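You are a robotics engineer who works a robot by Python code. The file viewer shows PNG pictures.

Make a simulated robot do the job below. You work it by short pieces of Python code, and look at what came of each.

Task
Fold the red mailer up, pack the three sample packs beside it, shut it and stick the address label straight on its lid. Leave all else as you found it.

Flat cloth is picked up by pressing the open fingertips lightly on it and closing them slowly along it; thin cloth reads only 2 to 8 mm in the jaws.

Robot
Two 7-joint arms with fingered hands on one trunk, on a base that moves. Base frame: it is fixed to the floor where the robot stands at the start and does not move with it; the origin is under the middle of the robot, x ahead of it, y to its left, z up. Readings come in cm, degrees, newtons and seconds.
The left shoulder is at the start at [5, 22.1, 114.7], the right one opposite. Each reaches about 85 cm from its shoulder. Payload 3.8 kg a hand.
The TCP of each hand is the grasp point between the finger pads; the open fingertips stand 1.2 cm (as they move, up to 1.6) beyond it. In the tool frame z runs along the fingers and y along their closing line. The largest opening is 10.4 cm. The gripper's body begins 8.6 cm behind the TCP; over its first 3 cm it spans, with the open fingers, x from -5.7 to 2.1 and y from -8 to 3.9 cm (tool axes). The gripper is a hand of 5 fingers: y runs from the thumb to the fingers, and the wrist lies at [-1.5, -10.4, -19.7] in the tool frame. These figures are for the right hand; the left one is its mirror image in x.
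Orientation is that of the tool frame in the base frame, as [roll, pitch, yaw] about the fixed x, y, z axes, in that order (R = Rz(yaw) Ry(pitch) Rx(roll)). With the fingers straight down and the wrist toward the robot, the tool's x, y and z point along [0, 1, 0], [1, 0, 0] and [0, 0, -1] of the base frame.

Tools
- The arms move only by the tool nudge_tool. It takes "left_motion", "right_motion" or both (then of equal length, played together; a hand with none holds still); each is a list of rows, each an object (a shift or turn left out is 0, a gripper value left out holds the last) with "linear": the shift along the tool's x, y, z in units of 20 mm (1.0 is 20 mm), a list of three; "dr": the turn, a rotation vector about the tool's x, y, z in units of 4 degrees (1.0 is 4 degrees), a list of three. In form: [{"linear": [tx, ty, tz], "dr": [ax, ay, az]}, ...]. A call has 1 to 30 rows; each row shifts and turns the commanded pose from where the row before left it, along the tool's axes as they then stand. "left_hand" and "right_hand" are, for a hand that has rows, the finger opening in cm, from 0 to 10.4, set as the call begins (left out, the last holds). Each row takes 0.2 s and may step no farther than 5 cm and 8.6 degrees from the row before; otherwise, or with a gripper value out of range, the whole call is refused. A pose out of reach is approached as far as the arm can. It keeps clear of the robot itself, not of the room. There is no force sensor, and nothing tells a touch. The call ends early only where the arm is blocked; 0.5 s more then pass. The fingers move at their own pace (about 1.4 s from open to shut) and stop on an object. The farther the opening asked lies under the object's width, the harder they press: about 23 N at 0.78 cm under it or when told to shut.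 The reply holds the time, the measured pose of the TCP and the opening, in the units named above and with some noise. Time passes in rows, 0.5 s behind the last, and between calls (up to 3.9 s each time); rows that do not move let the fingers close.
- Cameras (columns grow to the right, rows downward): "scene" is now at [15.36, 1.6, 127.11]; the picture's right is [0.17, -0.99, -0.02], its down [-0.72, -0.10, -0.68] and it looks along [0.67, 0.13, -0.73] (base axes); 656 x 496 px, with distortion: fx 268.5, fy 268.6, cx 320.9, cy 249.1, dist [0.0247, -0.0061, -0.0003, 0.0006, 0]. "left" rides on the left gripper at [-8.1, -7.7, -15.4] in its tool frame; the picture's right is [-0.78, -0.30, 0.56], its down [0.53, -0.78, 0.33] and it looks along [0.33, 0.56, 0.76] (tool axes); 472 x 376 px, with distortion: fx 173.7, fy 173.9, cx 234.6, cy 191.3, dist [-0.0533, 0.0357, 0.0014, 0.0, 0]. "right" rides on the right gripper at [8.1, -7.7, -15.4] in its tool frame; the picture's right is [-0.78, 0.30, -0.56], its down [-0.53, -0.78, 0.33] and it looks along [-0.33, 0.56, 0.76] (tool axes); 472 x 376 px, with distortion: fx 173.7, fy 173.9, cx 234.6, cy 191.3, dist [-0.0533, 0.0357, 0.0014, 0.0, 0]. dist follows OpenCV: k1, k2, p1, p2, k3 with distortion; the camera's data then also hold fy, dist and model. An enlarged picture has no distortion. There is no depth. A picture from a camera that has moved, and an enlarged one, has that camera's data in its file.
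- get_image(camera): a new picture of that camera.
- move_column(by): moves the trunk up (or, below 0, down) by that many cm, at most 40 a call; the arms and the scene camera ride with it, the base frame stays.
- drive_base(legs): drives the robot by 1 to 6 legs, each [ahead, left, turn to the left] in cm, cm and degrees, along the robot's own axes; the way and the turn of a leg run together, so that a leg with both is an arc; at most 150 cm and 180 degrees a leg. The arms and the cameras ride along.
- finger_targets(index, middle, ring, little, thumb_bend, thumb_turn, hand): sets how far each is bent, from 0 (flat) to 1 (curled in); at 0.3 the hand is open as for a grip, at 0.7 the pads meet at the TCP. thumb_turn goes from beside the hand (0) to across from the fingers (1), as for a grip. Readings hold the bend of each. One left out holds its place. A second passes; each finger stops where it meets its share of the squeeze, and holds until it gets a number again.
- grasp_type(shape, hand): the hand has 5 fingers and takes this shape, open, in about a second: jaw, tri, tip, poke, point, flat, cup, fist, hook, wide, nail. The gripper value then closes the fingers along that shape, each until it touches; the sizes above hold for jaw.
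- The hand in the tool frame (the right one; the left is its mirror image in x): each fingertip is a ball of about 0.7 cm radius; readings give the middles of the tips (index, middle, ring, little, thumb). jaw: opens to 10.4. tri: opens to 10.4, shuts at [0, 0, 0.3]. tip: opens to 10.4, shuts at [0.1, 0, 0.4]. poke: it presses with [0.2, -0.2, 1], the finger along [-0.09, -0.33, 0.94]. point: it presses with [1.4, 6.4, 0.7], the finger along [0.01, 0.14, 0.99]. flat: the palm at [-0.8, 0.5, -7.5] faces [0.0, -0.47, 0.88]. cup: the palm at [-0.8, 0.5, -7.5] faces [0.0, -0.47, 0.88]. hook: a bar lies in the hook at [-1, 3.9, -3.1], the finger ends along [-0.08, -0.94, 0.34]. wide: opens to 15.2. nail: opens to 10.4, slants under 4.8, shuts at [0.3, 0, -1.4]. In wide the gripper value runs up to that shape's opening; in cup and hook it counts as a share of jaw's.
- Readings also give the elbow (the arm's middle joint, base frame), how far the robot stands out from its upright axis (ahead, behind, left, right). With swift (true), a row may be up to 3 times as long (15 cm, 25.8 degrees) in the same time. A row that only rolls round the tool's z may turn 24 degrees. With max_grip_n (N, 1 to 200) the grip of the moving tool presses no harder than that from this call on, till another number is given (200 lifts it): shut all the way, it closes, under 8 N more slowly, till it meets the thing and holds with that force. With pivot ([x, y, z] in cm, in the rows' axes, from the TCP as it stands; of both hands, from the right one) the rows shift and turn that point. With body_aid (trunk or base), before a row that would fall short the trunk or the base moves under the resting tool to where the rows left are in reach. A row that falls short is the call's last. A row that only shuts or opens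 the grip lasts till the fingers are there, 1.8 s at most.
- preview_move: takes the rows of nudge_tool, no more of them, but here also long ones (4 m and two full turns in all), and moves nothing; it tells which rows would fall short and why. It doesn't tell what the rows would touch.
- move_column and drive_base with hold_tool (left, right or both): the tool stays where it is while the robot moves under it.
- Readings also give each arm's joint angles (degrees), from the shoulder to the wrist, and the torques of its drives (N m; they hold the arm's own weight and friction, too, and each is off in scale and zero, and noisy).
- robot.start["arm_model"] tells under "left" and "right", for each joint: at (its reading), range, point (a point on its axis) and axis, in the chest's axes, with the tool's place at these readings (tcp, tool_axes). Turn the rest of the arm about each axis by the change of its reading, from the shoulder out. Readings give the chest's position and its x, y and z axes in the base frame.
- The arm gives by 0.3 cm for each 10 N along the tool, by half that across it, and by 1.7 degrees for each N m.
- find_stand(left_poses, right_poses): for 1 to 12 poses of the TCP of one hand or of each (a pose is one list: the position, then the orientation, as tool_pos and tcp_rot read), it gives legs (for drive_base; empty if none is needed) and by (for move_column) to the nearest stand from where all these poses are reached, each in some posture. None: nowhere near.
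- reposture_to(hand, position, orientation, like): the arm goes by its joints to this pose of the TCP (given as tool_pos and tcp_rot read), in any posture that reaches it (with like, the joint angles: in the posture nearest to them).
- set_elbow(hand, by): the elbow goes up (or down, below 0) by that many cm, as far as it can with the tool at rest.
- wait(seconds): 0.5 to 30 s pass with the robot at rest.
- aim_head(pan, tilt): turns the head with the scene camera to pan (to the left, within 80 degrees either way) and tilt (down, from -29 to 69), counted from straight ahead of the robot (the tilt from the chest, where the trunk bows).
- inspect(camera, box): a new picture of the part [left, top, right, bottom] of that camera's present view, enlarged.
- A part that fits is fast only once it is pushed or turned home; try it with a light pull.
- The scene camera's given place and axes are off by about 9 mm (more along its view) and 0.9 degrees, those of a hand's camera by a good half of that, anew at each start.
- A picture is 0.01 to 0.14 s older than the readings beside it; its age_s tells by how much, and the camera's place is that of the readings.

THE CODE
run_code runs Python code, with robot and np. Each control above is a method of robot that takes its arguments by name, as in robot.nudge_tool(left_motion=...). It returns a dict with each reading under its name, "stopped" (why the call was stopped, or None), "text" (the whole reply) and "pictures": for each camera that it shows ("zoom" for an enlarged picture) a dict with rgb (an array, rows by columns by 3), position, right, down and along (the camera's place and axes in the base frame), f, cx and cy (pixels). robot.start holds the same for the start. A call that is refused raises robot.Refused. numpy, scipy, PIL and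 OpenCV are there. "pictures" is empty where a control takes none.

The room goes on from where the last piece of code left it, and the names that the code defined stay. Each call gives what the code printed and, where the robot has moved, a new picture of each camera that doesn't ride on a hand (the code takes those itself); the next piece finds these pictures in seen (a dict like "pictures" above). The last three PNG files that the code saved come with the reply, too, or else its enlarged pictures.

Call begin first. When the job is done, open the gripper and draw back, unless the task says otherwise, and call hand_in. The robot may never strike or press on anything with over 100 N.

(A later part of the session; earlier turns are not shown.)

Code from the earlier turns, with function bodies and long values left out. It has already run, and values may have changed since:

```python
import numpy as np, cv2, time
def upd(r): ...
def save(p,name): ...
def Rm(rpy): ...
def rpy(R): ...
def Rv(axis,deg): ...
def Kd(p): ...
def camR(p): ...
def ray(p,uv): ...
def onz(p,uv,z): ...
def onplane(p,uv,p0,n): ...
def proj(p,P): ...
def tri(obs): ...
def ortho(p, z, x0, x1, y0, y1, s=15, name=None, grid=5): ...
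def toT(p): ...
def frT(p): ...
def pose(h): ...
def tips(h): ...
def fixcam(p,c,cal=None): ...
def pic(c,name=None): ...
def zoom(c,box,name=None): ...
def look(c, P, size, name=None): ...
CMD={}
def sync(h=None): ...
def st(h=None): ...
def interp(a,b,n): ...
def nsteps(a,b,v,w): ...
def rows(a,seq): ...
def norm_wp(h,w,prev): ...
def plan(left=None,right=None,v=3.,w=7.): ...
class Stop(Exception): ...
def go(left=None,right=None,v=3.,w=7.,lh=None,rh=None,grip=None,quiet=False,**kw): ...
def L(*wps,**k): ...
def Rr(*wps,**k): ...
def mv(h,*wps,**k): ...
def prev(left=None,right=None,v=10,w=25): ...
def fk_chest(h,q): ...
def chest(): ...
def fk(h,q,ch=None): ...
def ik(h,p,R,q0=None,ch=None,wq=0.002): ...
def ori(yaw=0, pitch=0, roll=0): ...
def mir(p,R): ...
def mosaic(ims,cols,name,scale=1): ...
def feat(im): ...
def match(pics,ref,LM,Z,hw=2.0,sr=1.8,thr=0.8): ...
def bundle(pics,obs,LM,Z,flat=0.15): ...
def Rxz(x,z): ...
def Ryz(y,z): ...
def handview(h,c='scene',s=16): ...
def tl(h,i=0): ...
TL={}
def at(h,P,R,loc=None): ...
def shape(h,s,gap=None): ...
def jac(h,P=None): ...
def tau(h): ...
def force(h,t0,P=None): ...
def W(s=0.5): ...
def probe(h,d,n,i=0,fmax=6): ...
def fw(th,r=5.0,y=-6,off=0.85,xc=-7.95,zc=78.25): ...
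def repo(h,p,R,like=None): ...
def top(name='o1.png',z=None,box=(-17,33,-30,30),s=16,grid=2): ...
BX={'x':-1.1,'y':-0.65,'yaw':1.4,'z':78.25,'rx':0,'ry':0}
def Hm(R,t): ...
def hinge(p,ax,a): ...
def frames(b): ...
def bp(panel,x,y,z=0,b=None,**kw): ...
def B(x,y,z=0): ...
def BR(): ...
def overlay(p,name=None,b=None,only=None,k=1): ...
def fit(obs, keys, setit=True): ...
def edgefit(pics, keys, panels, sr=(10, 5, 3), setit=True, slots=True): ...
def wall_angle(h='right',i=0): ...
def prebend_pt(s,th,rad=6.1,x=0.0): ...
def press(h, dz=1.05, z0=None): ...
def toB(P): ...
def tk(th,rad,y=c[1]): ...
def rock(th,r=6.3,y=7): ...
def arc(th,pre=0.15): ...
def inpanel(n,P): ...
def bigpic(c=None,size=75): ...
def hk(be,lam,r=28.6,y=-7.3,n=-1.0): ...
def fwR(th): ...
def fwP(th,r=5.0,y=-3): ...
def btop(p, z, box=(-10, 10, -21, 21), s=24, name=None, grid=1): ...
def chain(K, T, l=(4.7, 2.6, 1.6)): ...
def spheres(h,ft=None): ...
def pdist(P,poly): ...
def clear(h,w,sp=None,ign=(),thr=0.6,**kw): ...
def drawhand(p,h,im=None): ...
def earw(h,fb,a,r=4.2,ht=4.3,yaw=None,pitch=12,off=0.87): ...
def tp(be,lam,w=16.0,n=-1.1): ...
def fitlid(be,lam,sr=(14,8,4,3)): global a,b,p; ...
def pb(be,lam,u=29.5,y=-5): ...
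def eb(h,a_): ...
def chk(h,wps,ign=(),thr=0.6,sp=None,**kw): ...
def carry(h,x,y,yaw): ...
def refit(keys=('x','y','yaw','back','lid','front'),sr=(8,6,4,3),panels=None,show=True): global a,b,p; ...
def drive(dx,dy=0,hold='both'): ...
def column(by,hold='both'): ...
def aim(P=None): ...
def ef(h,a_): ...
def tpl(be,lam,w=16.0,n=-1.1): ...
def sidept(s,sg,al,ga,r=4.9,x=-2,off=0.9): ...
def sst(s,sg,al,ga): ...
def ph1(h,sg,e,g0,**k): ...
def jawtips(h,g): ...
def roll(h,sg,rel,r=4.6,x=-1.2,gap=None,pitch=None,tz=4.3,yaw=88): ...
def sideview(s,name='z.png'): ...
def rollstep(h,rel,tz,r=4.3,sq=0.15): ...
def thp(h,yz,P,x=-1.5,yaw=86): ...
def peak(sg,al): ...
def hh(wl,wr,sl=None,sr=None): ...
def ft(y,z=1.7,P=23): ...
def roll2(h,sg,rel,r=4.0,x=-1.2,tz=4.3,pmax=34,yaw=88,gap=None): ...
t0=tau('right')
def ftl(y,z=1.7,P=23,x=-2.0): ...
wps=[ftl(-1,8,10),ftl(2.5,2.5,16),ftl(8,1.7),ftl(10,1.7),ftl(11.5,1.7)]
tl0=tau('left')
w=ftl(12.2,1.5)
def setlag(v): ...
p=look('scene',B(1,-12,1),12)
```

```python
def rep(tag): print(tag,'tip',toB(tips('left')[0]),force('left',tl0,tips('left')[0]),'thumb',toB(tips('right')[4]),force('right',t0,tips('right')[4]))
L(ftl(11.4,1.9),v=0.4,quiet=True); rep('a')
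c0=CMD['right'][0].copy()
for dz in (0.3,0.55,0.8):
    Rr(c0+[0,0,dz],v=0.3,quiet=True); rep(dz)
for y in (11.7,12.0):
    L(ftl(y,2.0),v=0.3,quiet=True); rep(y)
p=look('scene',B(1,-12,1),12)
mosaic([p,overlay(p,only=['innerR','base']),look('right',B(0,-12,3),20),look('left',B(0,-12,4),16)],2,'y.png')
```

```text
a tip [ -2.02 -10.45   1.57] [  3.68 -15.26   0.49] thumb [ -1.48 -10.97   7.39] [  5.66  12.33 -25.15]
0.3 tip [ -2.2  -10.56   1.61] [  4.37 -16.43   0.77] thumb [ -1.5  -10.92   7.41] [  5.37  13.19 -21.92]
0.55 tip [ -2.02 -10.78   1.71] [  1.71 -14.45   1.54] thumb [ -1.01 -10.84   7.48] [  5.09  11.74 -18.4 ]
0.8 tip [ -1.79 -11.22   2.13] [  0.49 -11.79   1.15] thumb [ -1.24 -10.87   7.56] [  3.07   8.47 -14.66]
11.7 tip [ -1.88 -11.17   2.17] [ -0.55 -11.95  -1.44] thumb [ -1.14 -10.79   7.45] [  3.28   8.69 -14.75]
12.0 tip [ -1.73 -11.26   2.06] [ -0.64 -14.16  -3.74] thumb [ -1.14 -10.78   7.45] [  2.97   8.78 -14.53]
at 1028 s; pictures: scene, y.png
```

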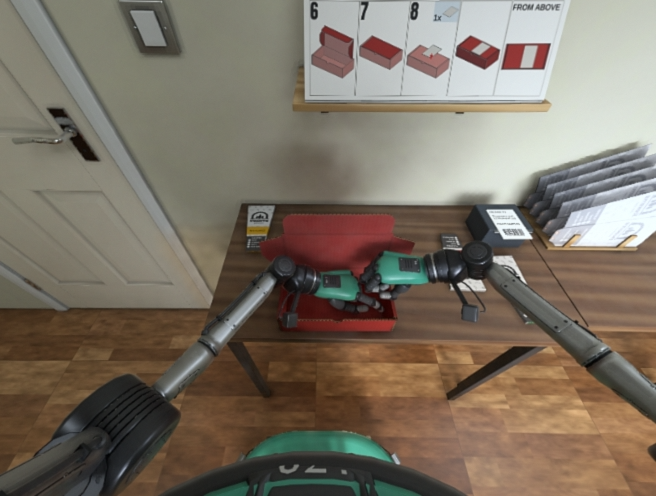

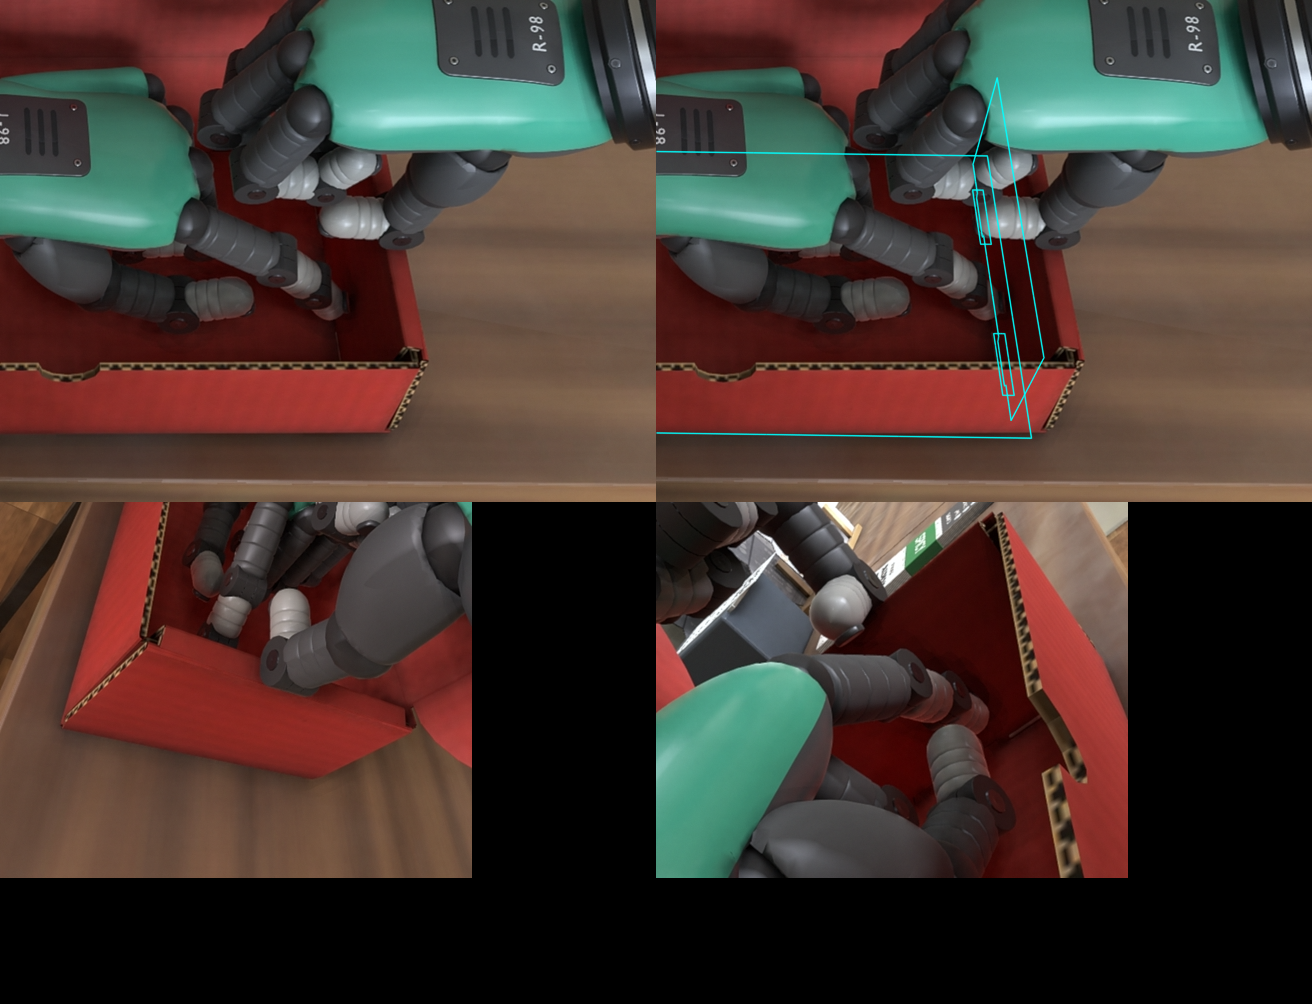

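```python
L(ftl(10.5,2.0),ftl(6.8,1.5),v=0.7,quiet=True)
tl0=tau('left')
L(ftl(6.8,0.25),v=0.3,quiet=True); rep('hold')
c0=CMD['right'][0].copy()
Rr(c0+[0,-0.5,1.0],c0+[0,-1.5,2.0],c0+[0,-4,4],v=0.4,quiet=True); rep('off')
BX.update(y=-3.1,x=-1.8,yaw=0); BX.update(sst(-1,78,50,92))
refit(('x','y','yaw'),sr=(6,4,3),panels=['front','sideL','stripL'],show=False)
p=look('scene',B(-2,-12,5),14); a=look('left',B(0,-12,5),16); c=look('right',B(-3,-13,5),14)
o=['sideR','stripR','innerR']
mosaic([p,overlay(p,only=o),c,overlay(c,only=o),a,overlay(a,only=o)],2,'z.png')
```

```text
hold tip [-1.92 -6.7   0.53] [-0.74  2.56 -6.6 ] thumb [ -1.33 -10.77   7.59] [  2.49   5.63 -14.13]
off tip [-1.76 -6.72  0.59] [ 0.04  3.12 -8.53] thumb [ -1.59 -14.46  10.94] [ 1.88 -1.93  0.37]
{'x': -1.94, 'y': -2.84, 'yaw': -0.22} n 142 med px 0.55
at 1036 s; pictures: scene, z.png
```

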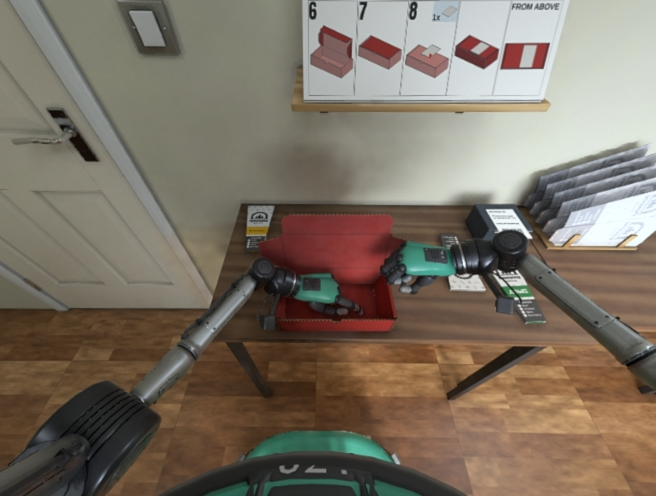

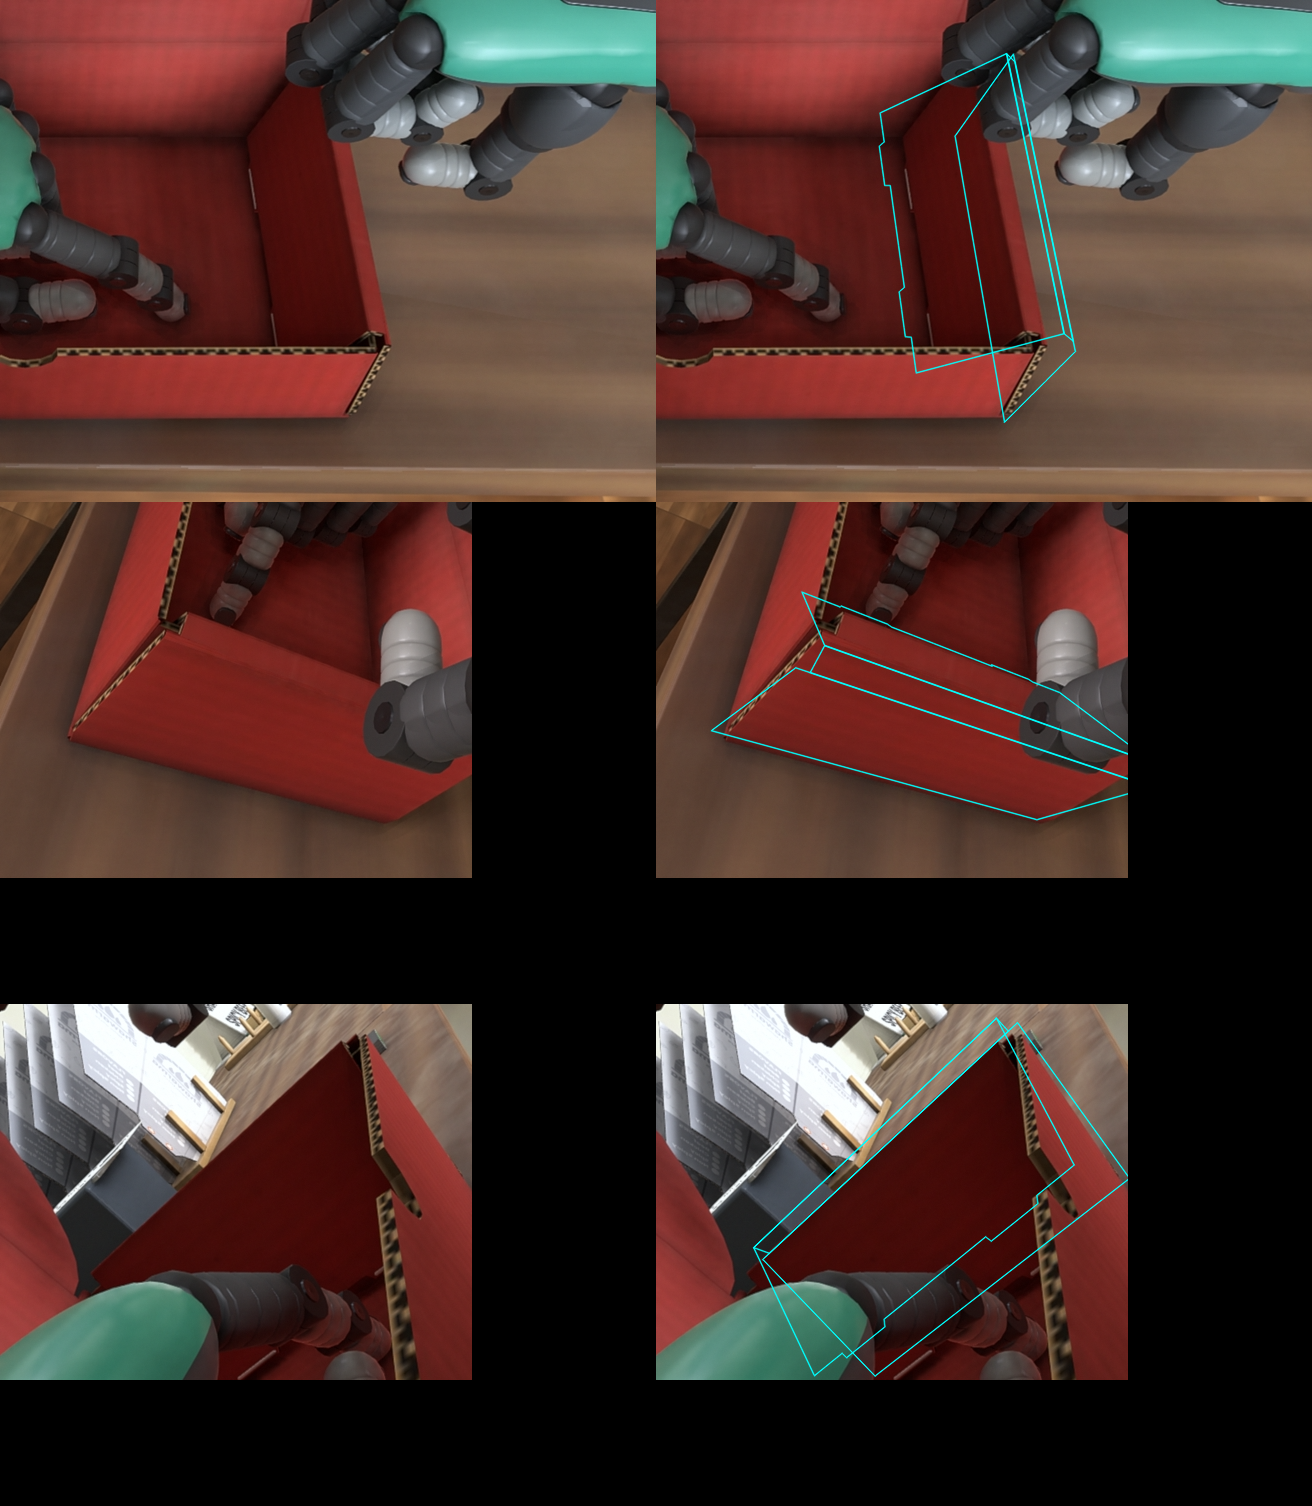

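```python
BX.update(sst(-1,89,62,98))
wr=[thp('right',(15.5,8.0),50),thp('right',(13.7,6.9),50)]
chk('right',wr); Rr(*wr,v=1,quiet=True); t0=tau('right')
for yz in [(13.3,6.65),(13.0,6.45),(12.8,6.3),(12.6,6.2)]:
    Rr(thp('right',yz,50),v=0.3,quiet=True); F=force('right',t0,tips('right')[4]); print(yz,F,toB(tips('right')[4]))
    if np.linalg.norm(F)>3.0: break
L(ftl(6.8,1.9),v=0.4,quiet=True); L(ftl(9.0,1.9),v=0.6,quiet=True); tl0=tau('left')
for y in [9.8,10.4,10.9,11.3,11.6,11.9]:
    L(ftl(y,1.8),v=0.3,quiet=True); rep(y)
    if abs(force('left',tl0,tips('left')[0])[1])>12: break
BX.update(sst(-1,90,75,105))
p=look('scene',B(1,-12,1),12)
mosaic([p,overlay(p,only=['innerR','base']),look('right',B(0,-12,3),20),look('left',B(0,-12,4),16)],2,'y.png')
```

```text
step 4 of 5 [ -1.16 -10.13   9.3 ] thumb3/stripR 0.6 thumb3/innerR 0.6
(13.3, 6.65) [-0.33 -0.28  0.54] [ -1.23 -13.01   7.48]
(13.0, 6.45) [ 0.67  1.04 -1.36] [ -1.08 -12.59   7.56]
(12.8, 6.3) [-0.27  2.02 -3.  ] [ -1.05 -12.43   7.39]
9.8 tip [-1.98 -9.51  1.68] [-0.04 -0.88  0.08] thumb [ -1.01 -12.35   7.35] [ 0.07  1.56 -2.99]
10.4 tip [ -1.98 -10.16   1.69] [-0.32 -1.09  0.03] thumb [ -1.   -12.34   7.35] [ 0.25  1.43 -2.93]
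10.9 tip [ -2.05 -10.48   1.55] [ 0.02 -5.56 -1.65] thumb [ -1.   -12.34   7.36] [-0.3   1.78 -2.63]
11.3 tip [ -2.02 -10.93   1.77] [ 0.74 -5.65 -0.2 ] thumb [ -1.   -12.39   7.37] [-0.08  2.58 -3.07]
11.6 tip [ -1.75 -11.25   1.72] [ 0.36 -7.19 -0.48] thumb [ -0.97 -12.35   7.45] [-0.58  2.49 -2.89]
11.9 tip [ -1.78 -11.29   1.52] [ 0.87 -8.92 -1.93] thumb [ -1.01 -12.42   7.51] [-0.53  3.42 -3.76]
at 1048 s; pictures: scene, y.png
```

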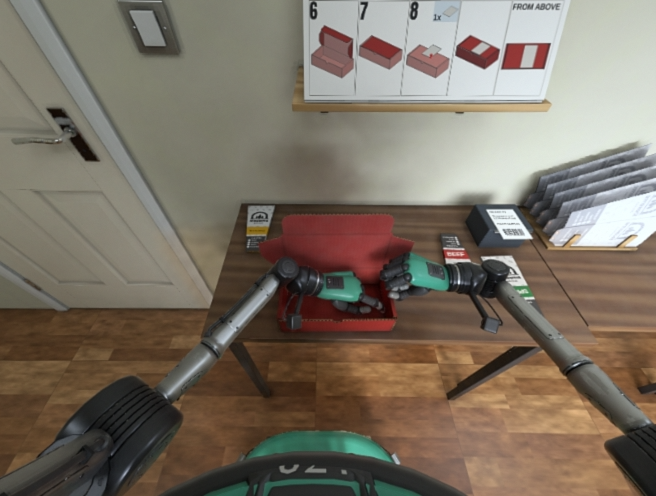

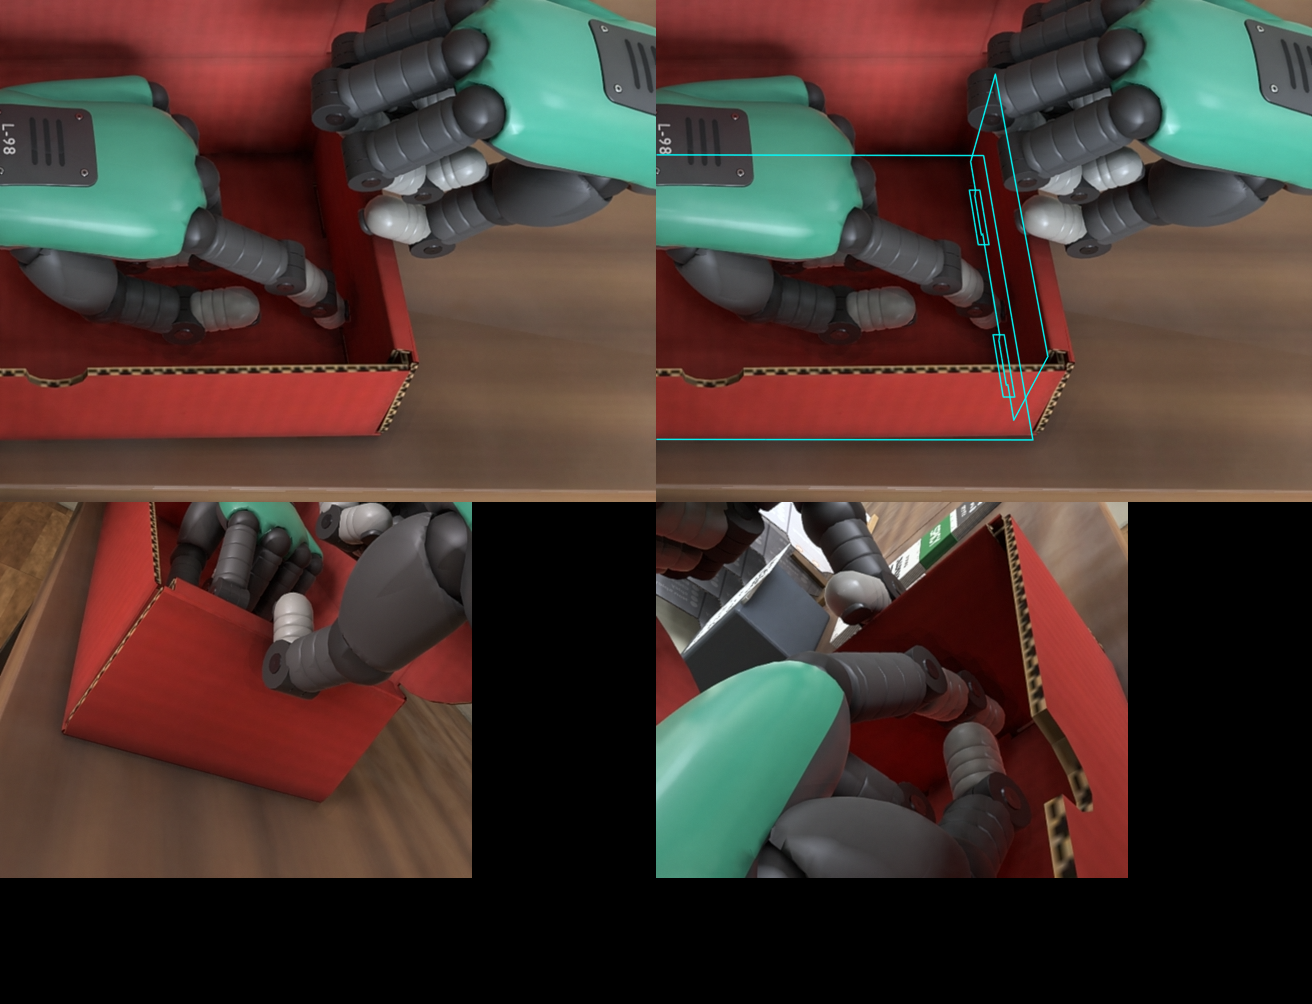

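```python
BX.update(yaw=0.4,y=-2.9)
for yz,P,zf in [((12.55,6.15),45,1.7),((12.35,5.95),39,1.6),((12.2,5.7),33,1.5),((12.15,5.4),28,1.4),((12.15,5.15),24,1.4)]:
    go(right=[thp('right',yz,P)],left=[ftl(11.95,zf)],v=0.3,w=2,quiet=True); rep(yz)
    if np.linalg.norm(force('right',t0,tips('right')[4]))>30: break
p=look('scene',B(1,-12,1),12); i1=look('right',B(-4,-12,6),10)
L(ftl(11.0,1.6),ftl(6,3,20),ftl(0,8,10),v=0.8,quiet=True)
mosaic([p,i1,look('scene',B(1,-12,1),12),look('left',B(0,-12,2),16)],2,'y.png')
```

```text
(12.55, 6.15) tip [ -2.03 -11.36   1.5 ] [ -0.29 -10.4   -1.93] thumb [ -1.08 -12.34   7.49] [ 0.65  6.28 -5.84]
(12.35, 5.95) tip [ -1.98 -11.4    1.79] [  0.54 -12.32  -2.62] thumb [ -1.04 -12.28   7.46] [  2.42  10.   -11.34]
(12.2, 5.7) tip [ -1.98 -11.4    1.74] [  0.26 -13.13  -3.42] thumb [ -1.03 -12.2    7.41] [  2.71  10.95 -15.94]
(12.15, 5.4) tip [ -1.9  -11.45   1.6 ] [ -0.39 -13.44  -3.89] thumb [ -1.02 -11.96   7.27] [  5.15  14.63 -22.53]
(12.15, 5.15) tip [ -1.87 -11.28   1.44] [ -1.13 -11.94  -2.03] thumb [ -0.88 -11.88   7.16] [  5.98  13.64 -28.34]
at 1058 s; pictures: scene, y.png
```

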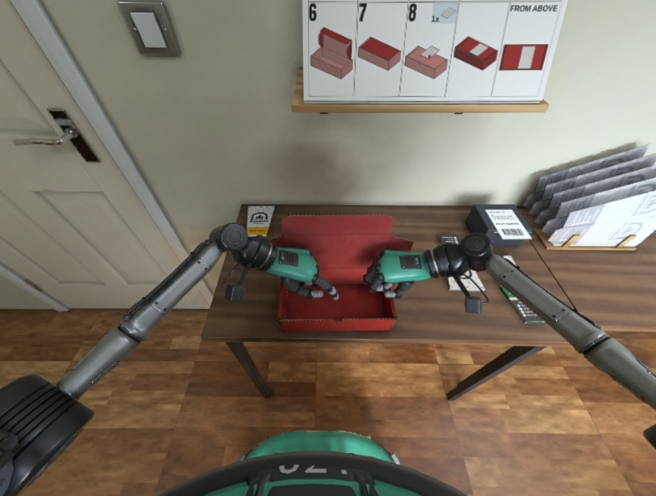

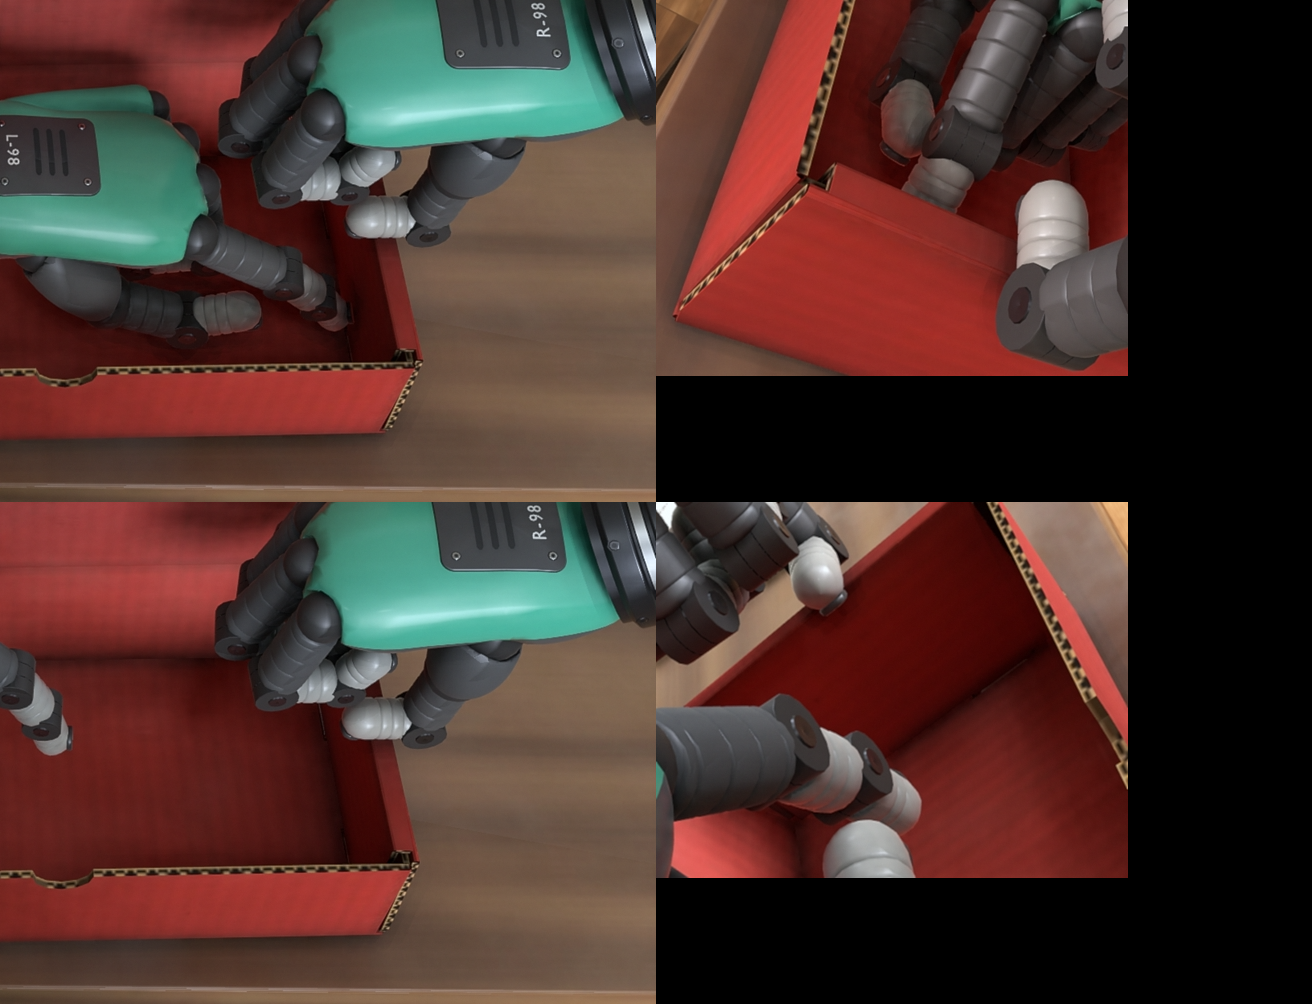

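```python
c0=CMD['right'][0].copy()
Rr(c0+[0,-0.6,1.2],c0+[0,-1.0,2.3],c0+[0,-3,5],v=0.4,quiet=True)
Rr(CMD['right'][0]+[0,0,3],v=1.5,quiet=True)
shape('right','point'); TL['right']=tl('right',0)
go(left=[ftl(-6,12,5)],right=[ft(-6,12,5)],v=1.5,quiet=True)
BX.update(sst(-1,90,88,92))
refit(('x','y','yaw'),sr=(6,4,3),panels=['front','sideL','stripL','sideR','stripR'],show=False)
mosaic([look('right',B(0,12,1),13),look('left',B(0,-12,1),13),look('scene',B(0,11,1),12),look('scene',B(0,-11,1),12)],2,'y.png')
```

```text
right point [[1.24, 6.24, -0.06], [-0.98, -0.72, -5.73], [-2.41, -0.96, -6.22], [-3.75, -1.06, -6.72], [1.61, 3.01, -2.78]] 9.6
{'x': -1.92, 'y': -2.91, 'yaw': 1.48} n 295 med px 1.21
at 1068 s; pictures: scene, y.png
```

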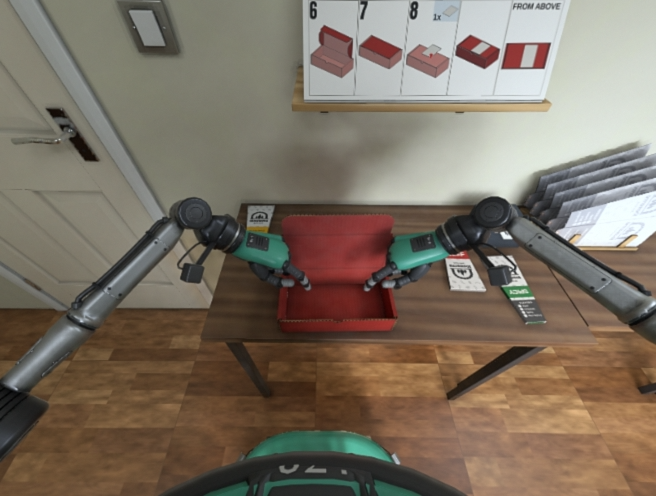

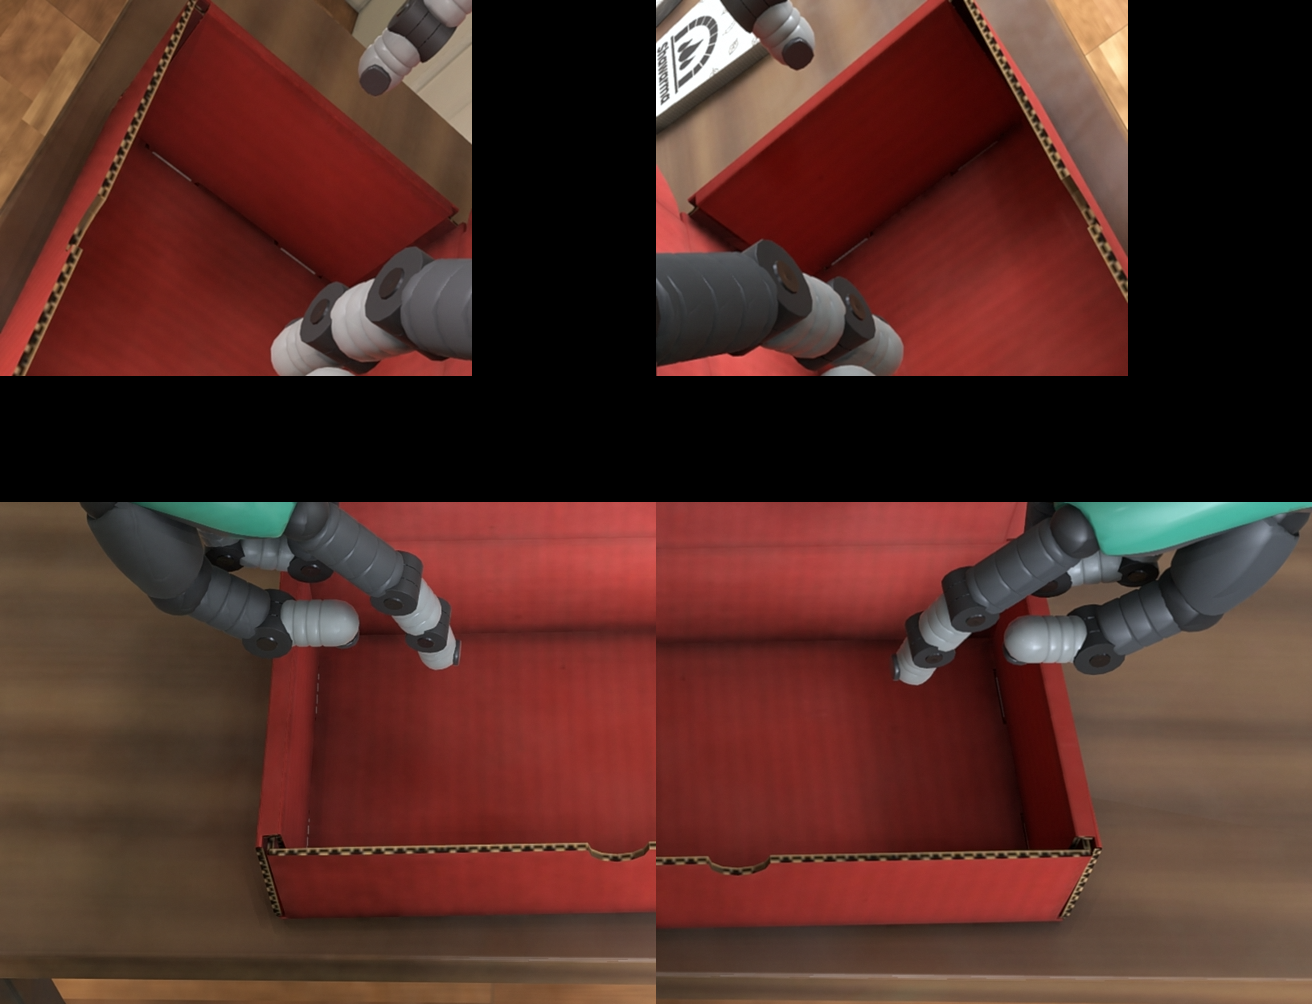

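```python
def crop(p,P,half=70,k=4):
    import cv2
    u,v=proj(p,P)[:2] if np.ndim(proj(p,P))==1 else proj(p,P)[0]
    im=p['rgb']; u=int(np.clip(u,half,im.shape[1]-half)); v=int(np.clip(v,half,im.shape[0]-half))
    c=cv2.resize(im[v-half:v+half,u-half:u+half],None,fx=k,fy=k,interpolation=cv2.INTER_CUBIC).astype(float)
    return np.clip(255*(c/255)**0.6,0,255).astype(np.uint8)
ims=[]
for cam,s in (('right',1),('left',-1)):
    for x in (-3.4,3.4):
        P=B(x,s*12,0.2); p=look(cam,P,6); ims.append(crop(p,P,60,4))
from PIL import Image
Image.fromarray(np.vstack([np.hstack(ims[:2]),np.hstack(ims[2:])])).save('y.png')
```

```text
at 1068 s; pictures: y.png
```

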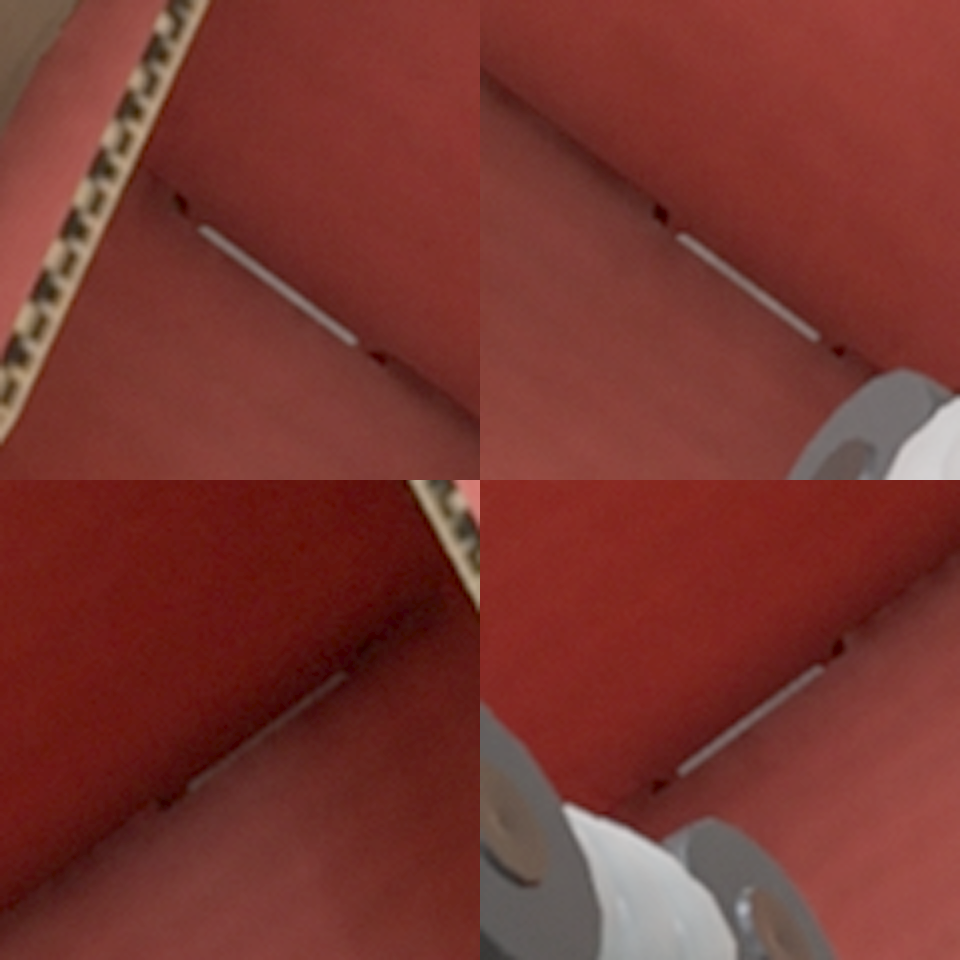

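```python
setlag(1.5)
go(left=[(np.array([-6,20,100.]),ori(-60,15))],right=[(np.array([-4,-28,100.]),ori(50,15))],v=2.5)
shape('left','jaw',8); shape('right','jaw',8)
pc=look('scene',[25,21,79],28); pb=look('scene',[12,-41,79],28); ps=look('scene',[6,-54,79],30)
mosaic([pc,pb,ps,pic('right')],2,'z.png')
```

```text
left pos [ -5.86  19.93 100.24] rpy [165.4   0.4  30. ] err [ 0.14 -0.07  0.24] [ 0.1  0.5 -0. ] gap 9.58 q [ -2.  51.   3. 126.  83. -66. -34.]
right pos [ -3.96 -28.21  99.86] rpy [164.8  -0.2 140. ] err [ 0.04 -0.21 -0.14] [ 0.3  0.  -0. ] gap 9.6 q [  8. 103. -30. 117. 149. -25. -73.]
left jaw [[-0.64, 4.71, 0.33], [1.09, 4.7, 0.35], [2.74, 4.84, 0.05], [4.21, 4.41, -1.32], [0.02, -4.81, 0.32]] 8.07
right jaw [[0.59, 4.76, 0.38], [-1.15, 4.67, 0.48], [-2.7, 4.85, -0.01], [-4.29, 4.72, -1.48], [0.02, -4.78, 0.35]] 7.9
at 1076 s; pictures: scene, z.png
```

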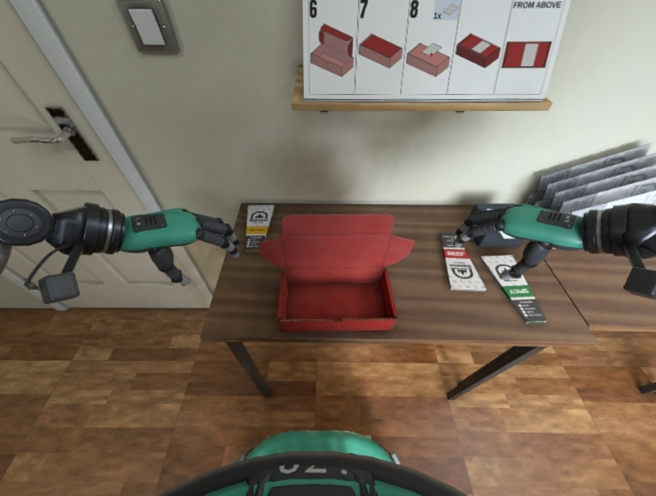

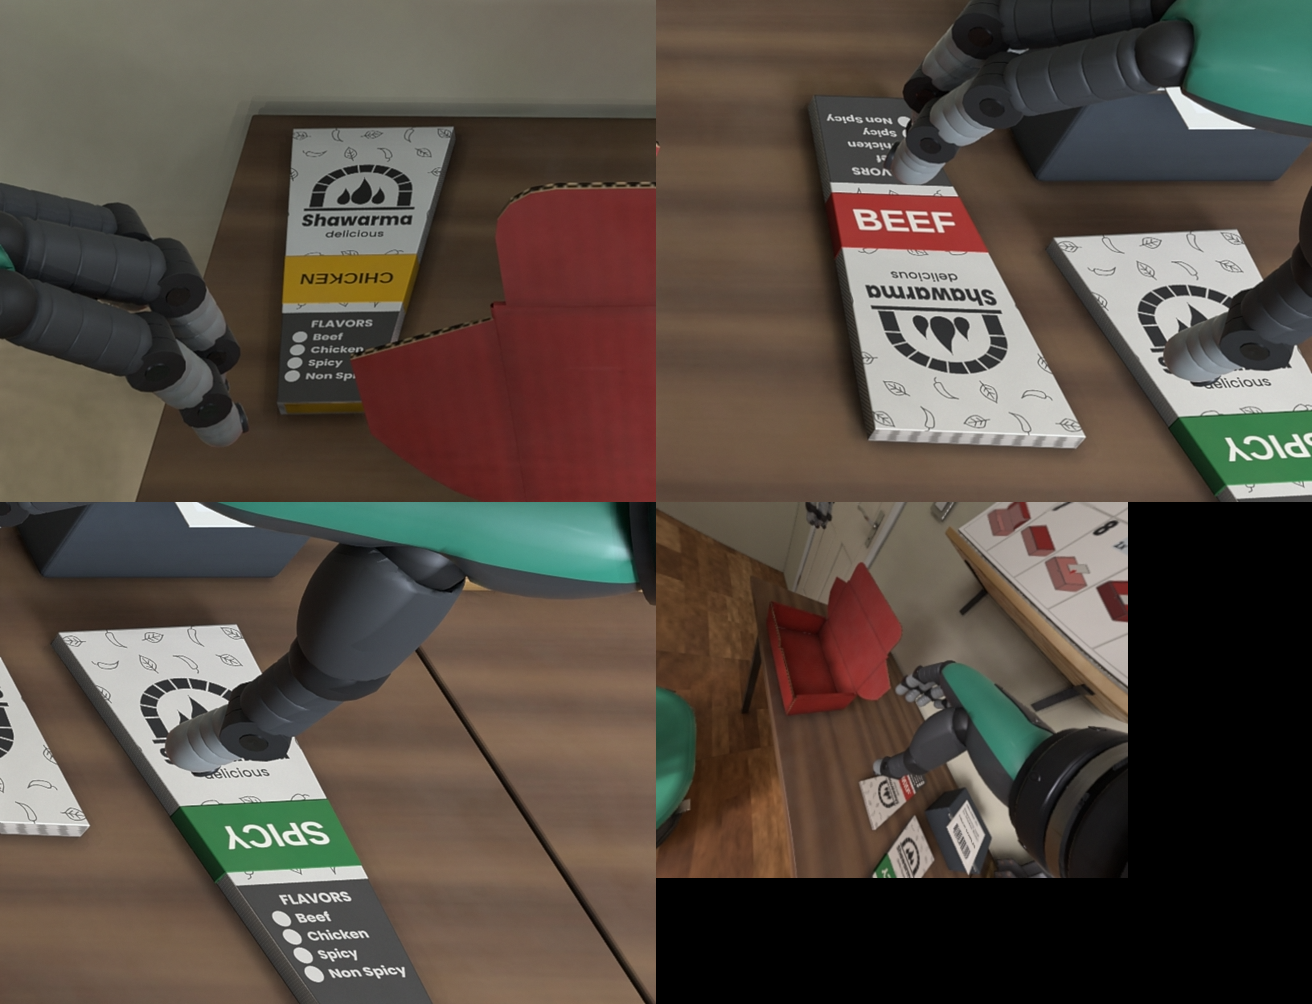

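```python
go(left=[(np.array([-8,26,100.]),ori(-50,15))],right=[(np.array([-10,-24,96.]),ori(0,25))],v=2.5,quiet=True)
pc=look('scene',[25,21,79],28); pb=look('scene',[12,-41,79],28); ps=look('scene',[4,-54,79],30)
rb=look('right',[12,-41,79],28); rs=look('right',[4,-54,79],30); lc=look('left',[25,21,79],28)
mosaic([pb,rb,ps,rs,pc,lc],2,'z.png')
```

```text
STOPPED None
left pos [ -7.61  25.35 100.34] rpy [165.5   0.1  38.7] err [ 0.39 -0.65  0.34] [ 0.3  0.4 -1.3] gap 8.07 q [-18.  48.  20. 130.  83. -65. -34.]
right pos [ -8.19 -25.14  96.86] rpy [157.6   0.5 102.6] err [ 1.81 -1.14  0.86] [-0.8  2.5 12.6] gap 7.9 q [  2. 108. -44. 144. 153.  37. -65.]
Traceback (most recent call last):
  File "code161", line 1, in <module>
    go(left=[(np.array([-8,26,100.]),ori(-50,15))],right=[(np.array([-10,-24,96.]),ori(0,25))],v=2.5,quiet=True)
    ~~^^^^^^^^^^^^^^^^^^^^^^^^^^^^^^^^^^^^^^^^^^^^^^^^^^^^^^^^^^^^^^^^^^^^^^^^^^^^^^^^^^^^^^^^^^^^^^^^^^^^^^^^^^
Stop: None
at 1078 s; pictures: scene
```

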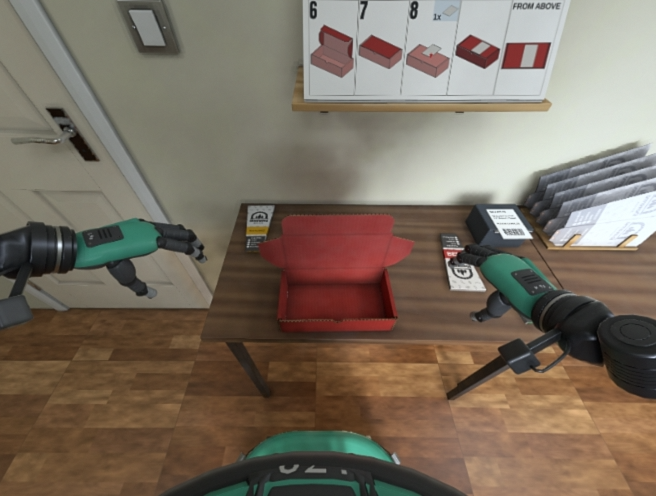

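```python
w=(np.array([2,-22,92.]),ori(15,15))
prev(right=[w]); Rr(w,v=2); sync('right') if False else None
pc=look('scene',[25,21,79],28); 
rb=look('right',[12,-41,79],28); rs=look('right',[4,-54,79],30); lc=look('left',[25,21,79],28)
mosaic([pic('right'),rb,pic('left'),rs,pc,lc],2,'z.png')
```

```text
every row is in reach
right fingertips at the last pose, as now bent (base frame): [[62.2, 7.2, 92.9], [63.2, 5.8, 92.9], [64.2, 4.5, 93.3], [64.9, 3.0, 94.8], [55.2, 1.2, 90.5]]
right pos [  1.86 -22.1   92.36] rpy [164.9   0.1 105. ] err [-0.14 -0.1   0.36] [-0.1 -0.1  0. ] gap 7.9 q [-52. 134.  10. 121. 164.  34. -44.]
at 1080 s; pictures: scene, z.png
```

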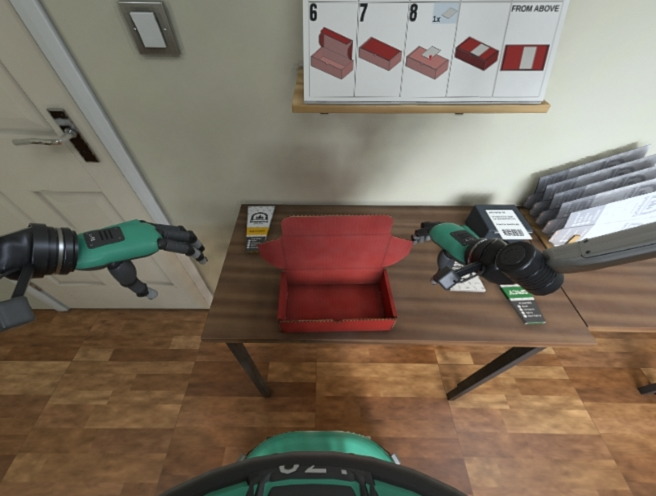

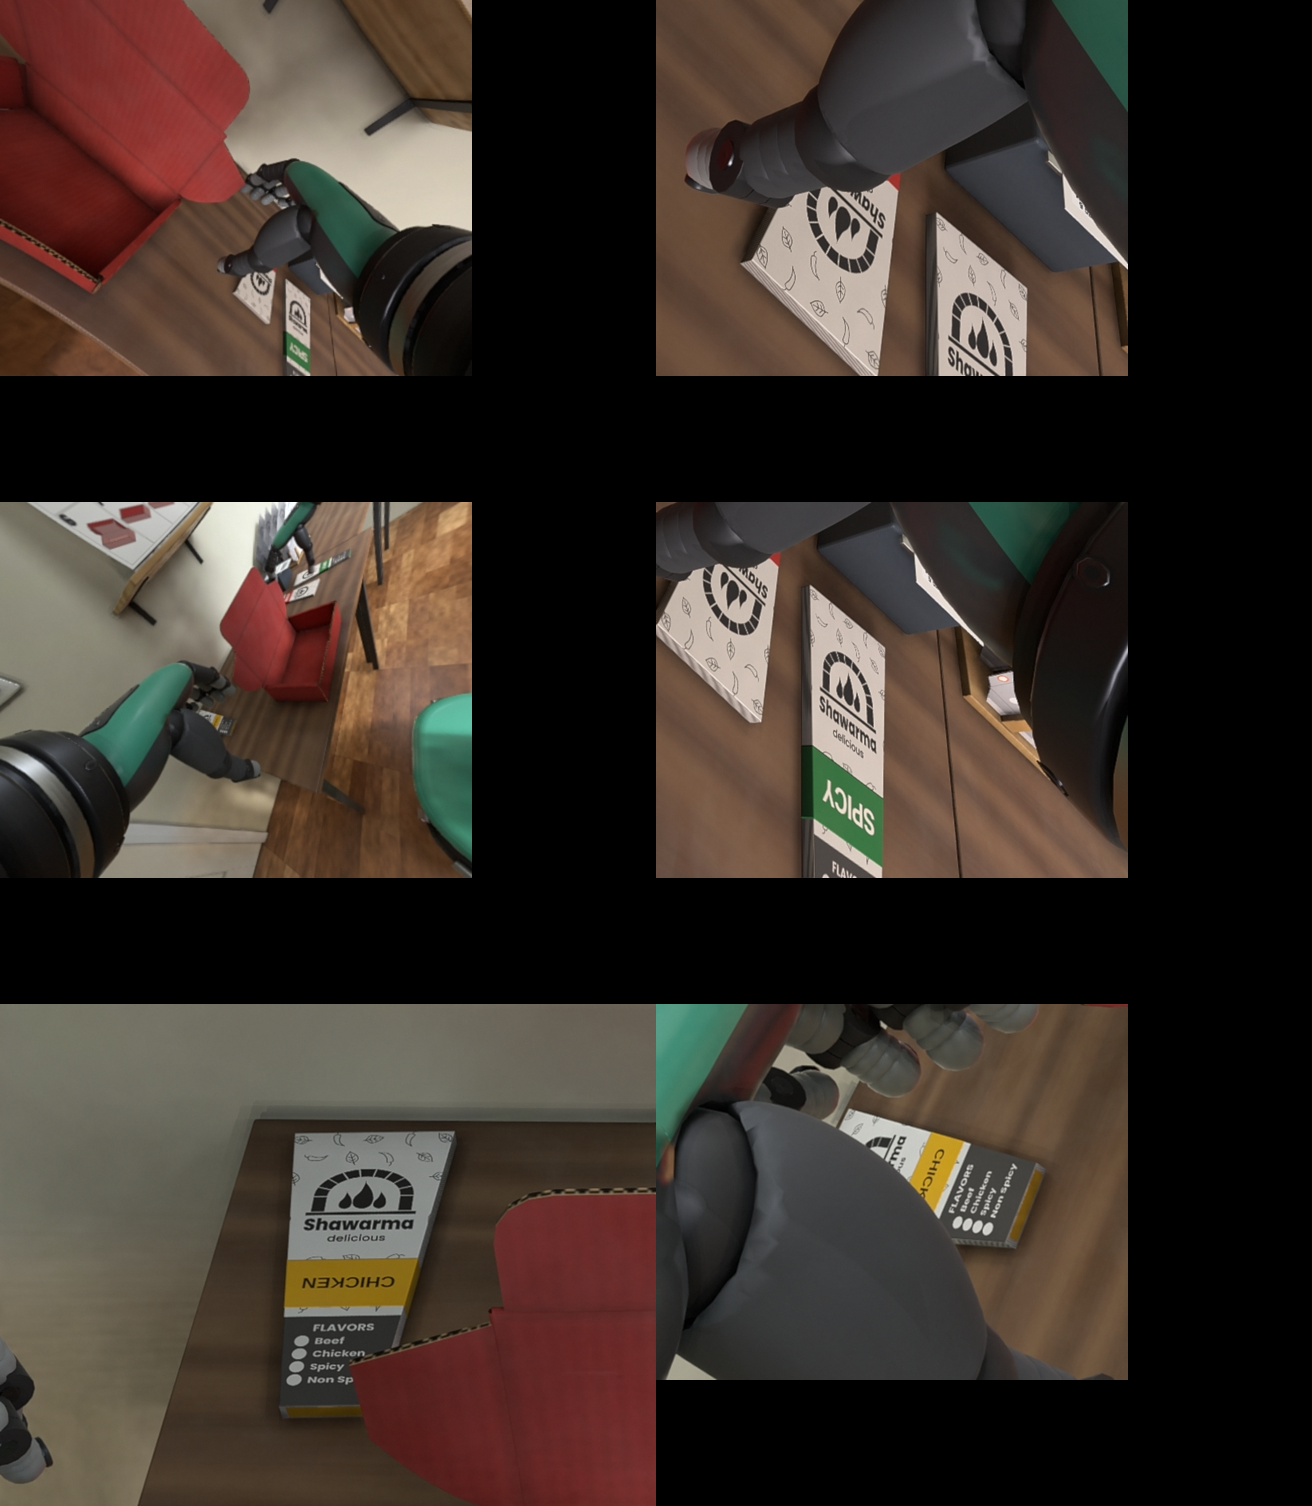

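```python
print(clear('right',pose('right'),thr=3))
for nm,pts in {'beef NL top':[(pb,(219,430)),(rb,(96,259))],'beef NL bot':[(pb,(212,440)),(rb,(85,264))],'beef NR top':[(pb,(428,436)),(rs,(106,215))],
  'spicy FL':[(ps,(59,130)),(rs,(154,84))],'spicy FR':[(ps,(237,123)),(rs,(229,146))],'green TL':[(ps,(180,306)),(rs,(157,244))],'green BL':[(ps,(226,372)),(rs,(157,315))],'green BR':[(ps,(361,364)),(rs,(226,364))],
  'chick NL top':[(pc,(281,401)),(lc,(349,243))],'chick yellow R':[(pc,(401,304)),(lc,(307,137))]}.items():
    print(nm,tri(pts))
w=(np.array([-2,-34,96.]),ori(40,10)); prev(right=[w]); chk('right',[w])
```

```text
index2/wingR -0.3 index3/wingR -0.2 middle2/wingR 1.5 middle3/wingR 1.5 index1/wingR 1.7 middle1/wingR 2.5
beef NL top (array([  1.05, -31.32,  81.73]), [0.11, 0.11])
beef NL bot (array([  0.76, -31.08,  81.42]), [0.11, 0.11])
beef NR top (array([  1.76, -40.79,  80.12]), [0.1, 0.1])
spicy FL (array([ 12.12, -43.69,  79.98]), [0.15, 0.15])
spicy FR (array([ 12.7 , -52.37,  79.87]), [0.07, 0.07])
green TL (array([  2.46, -44.99,  80.2 ]), [0.03, 0.03])
green BL (array([ -0.44, -45.95,  79.7 ]), [0.06, 0.06])
green BR (array([ -0.09, -51.82,  79.71]), [0.05, 0.05])
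chick NL top (array([15.94, 22.16, 77.9 ]), [0.19, 0.19])
chick yellow R (array([21.59, 16.97, 78.81]), [0.12, 0.12])
every row is in reach
right fingertips at the last pose, as now bent (base frame): [[61.2, -4.3, 96.5], [62.7, -5.1, 96.5], [64.1, -5.9, 96.9], [65.4, -6.8, 98.4], [57.2, -12.8, 94.9]]
at 1080 s; pictures: scene
```

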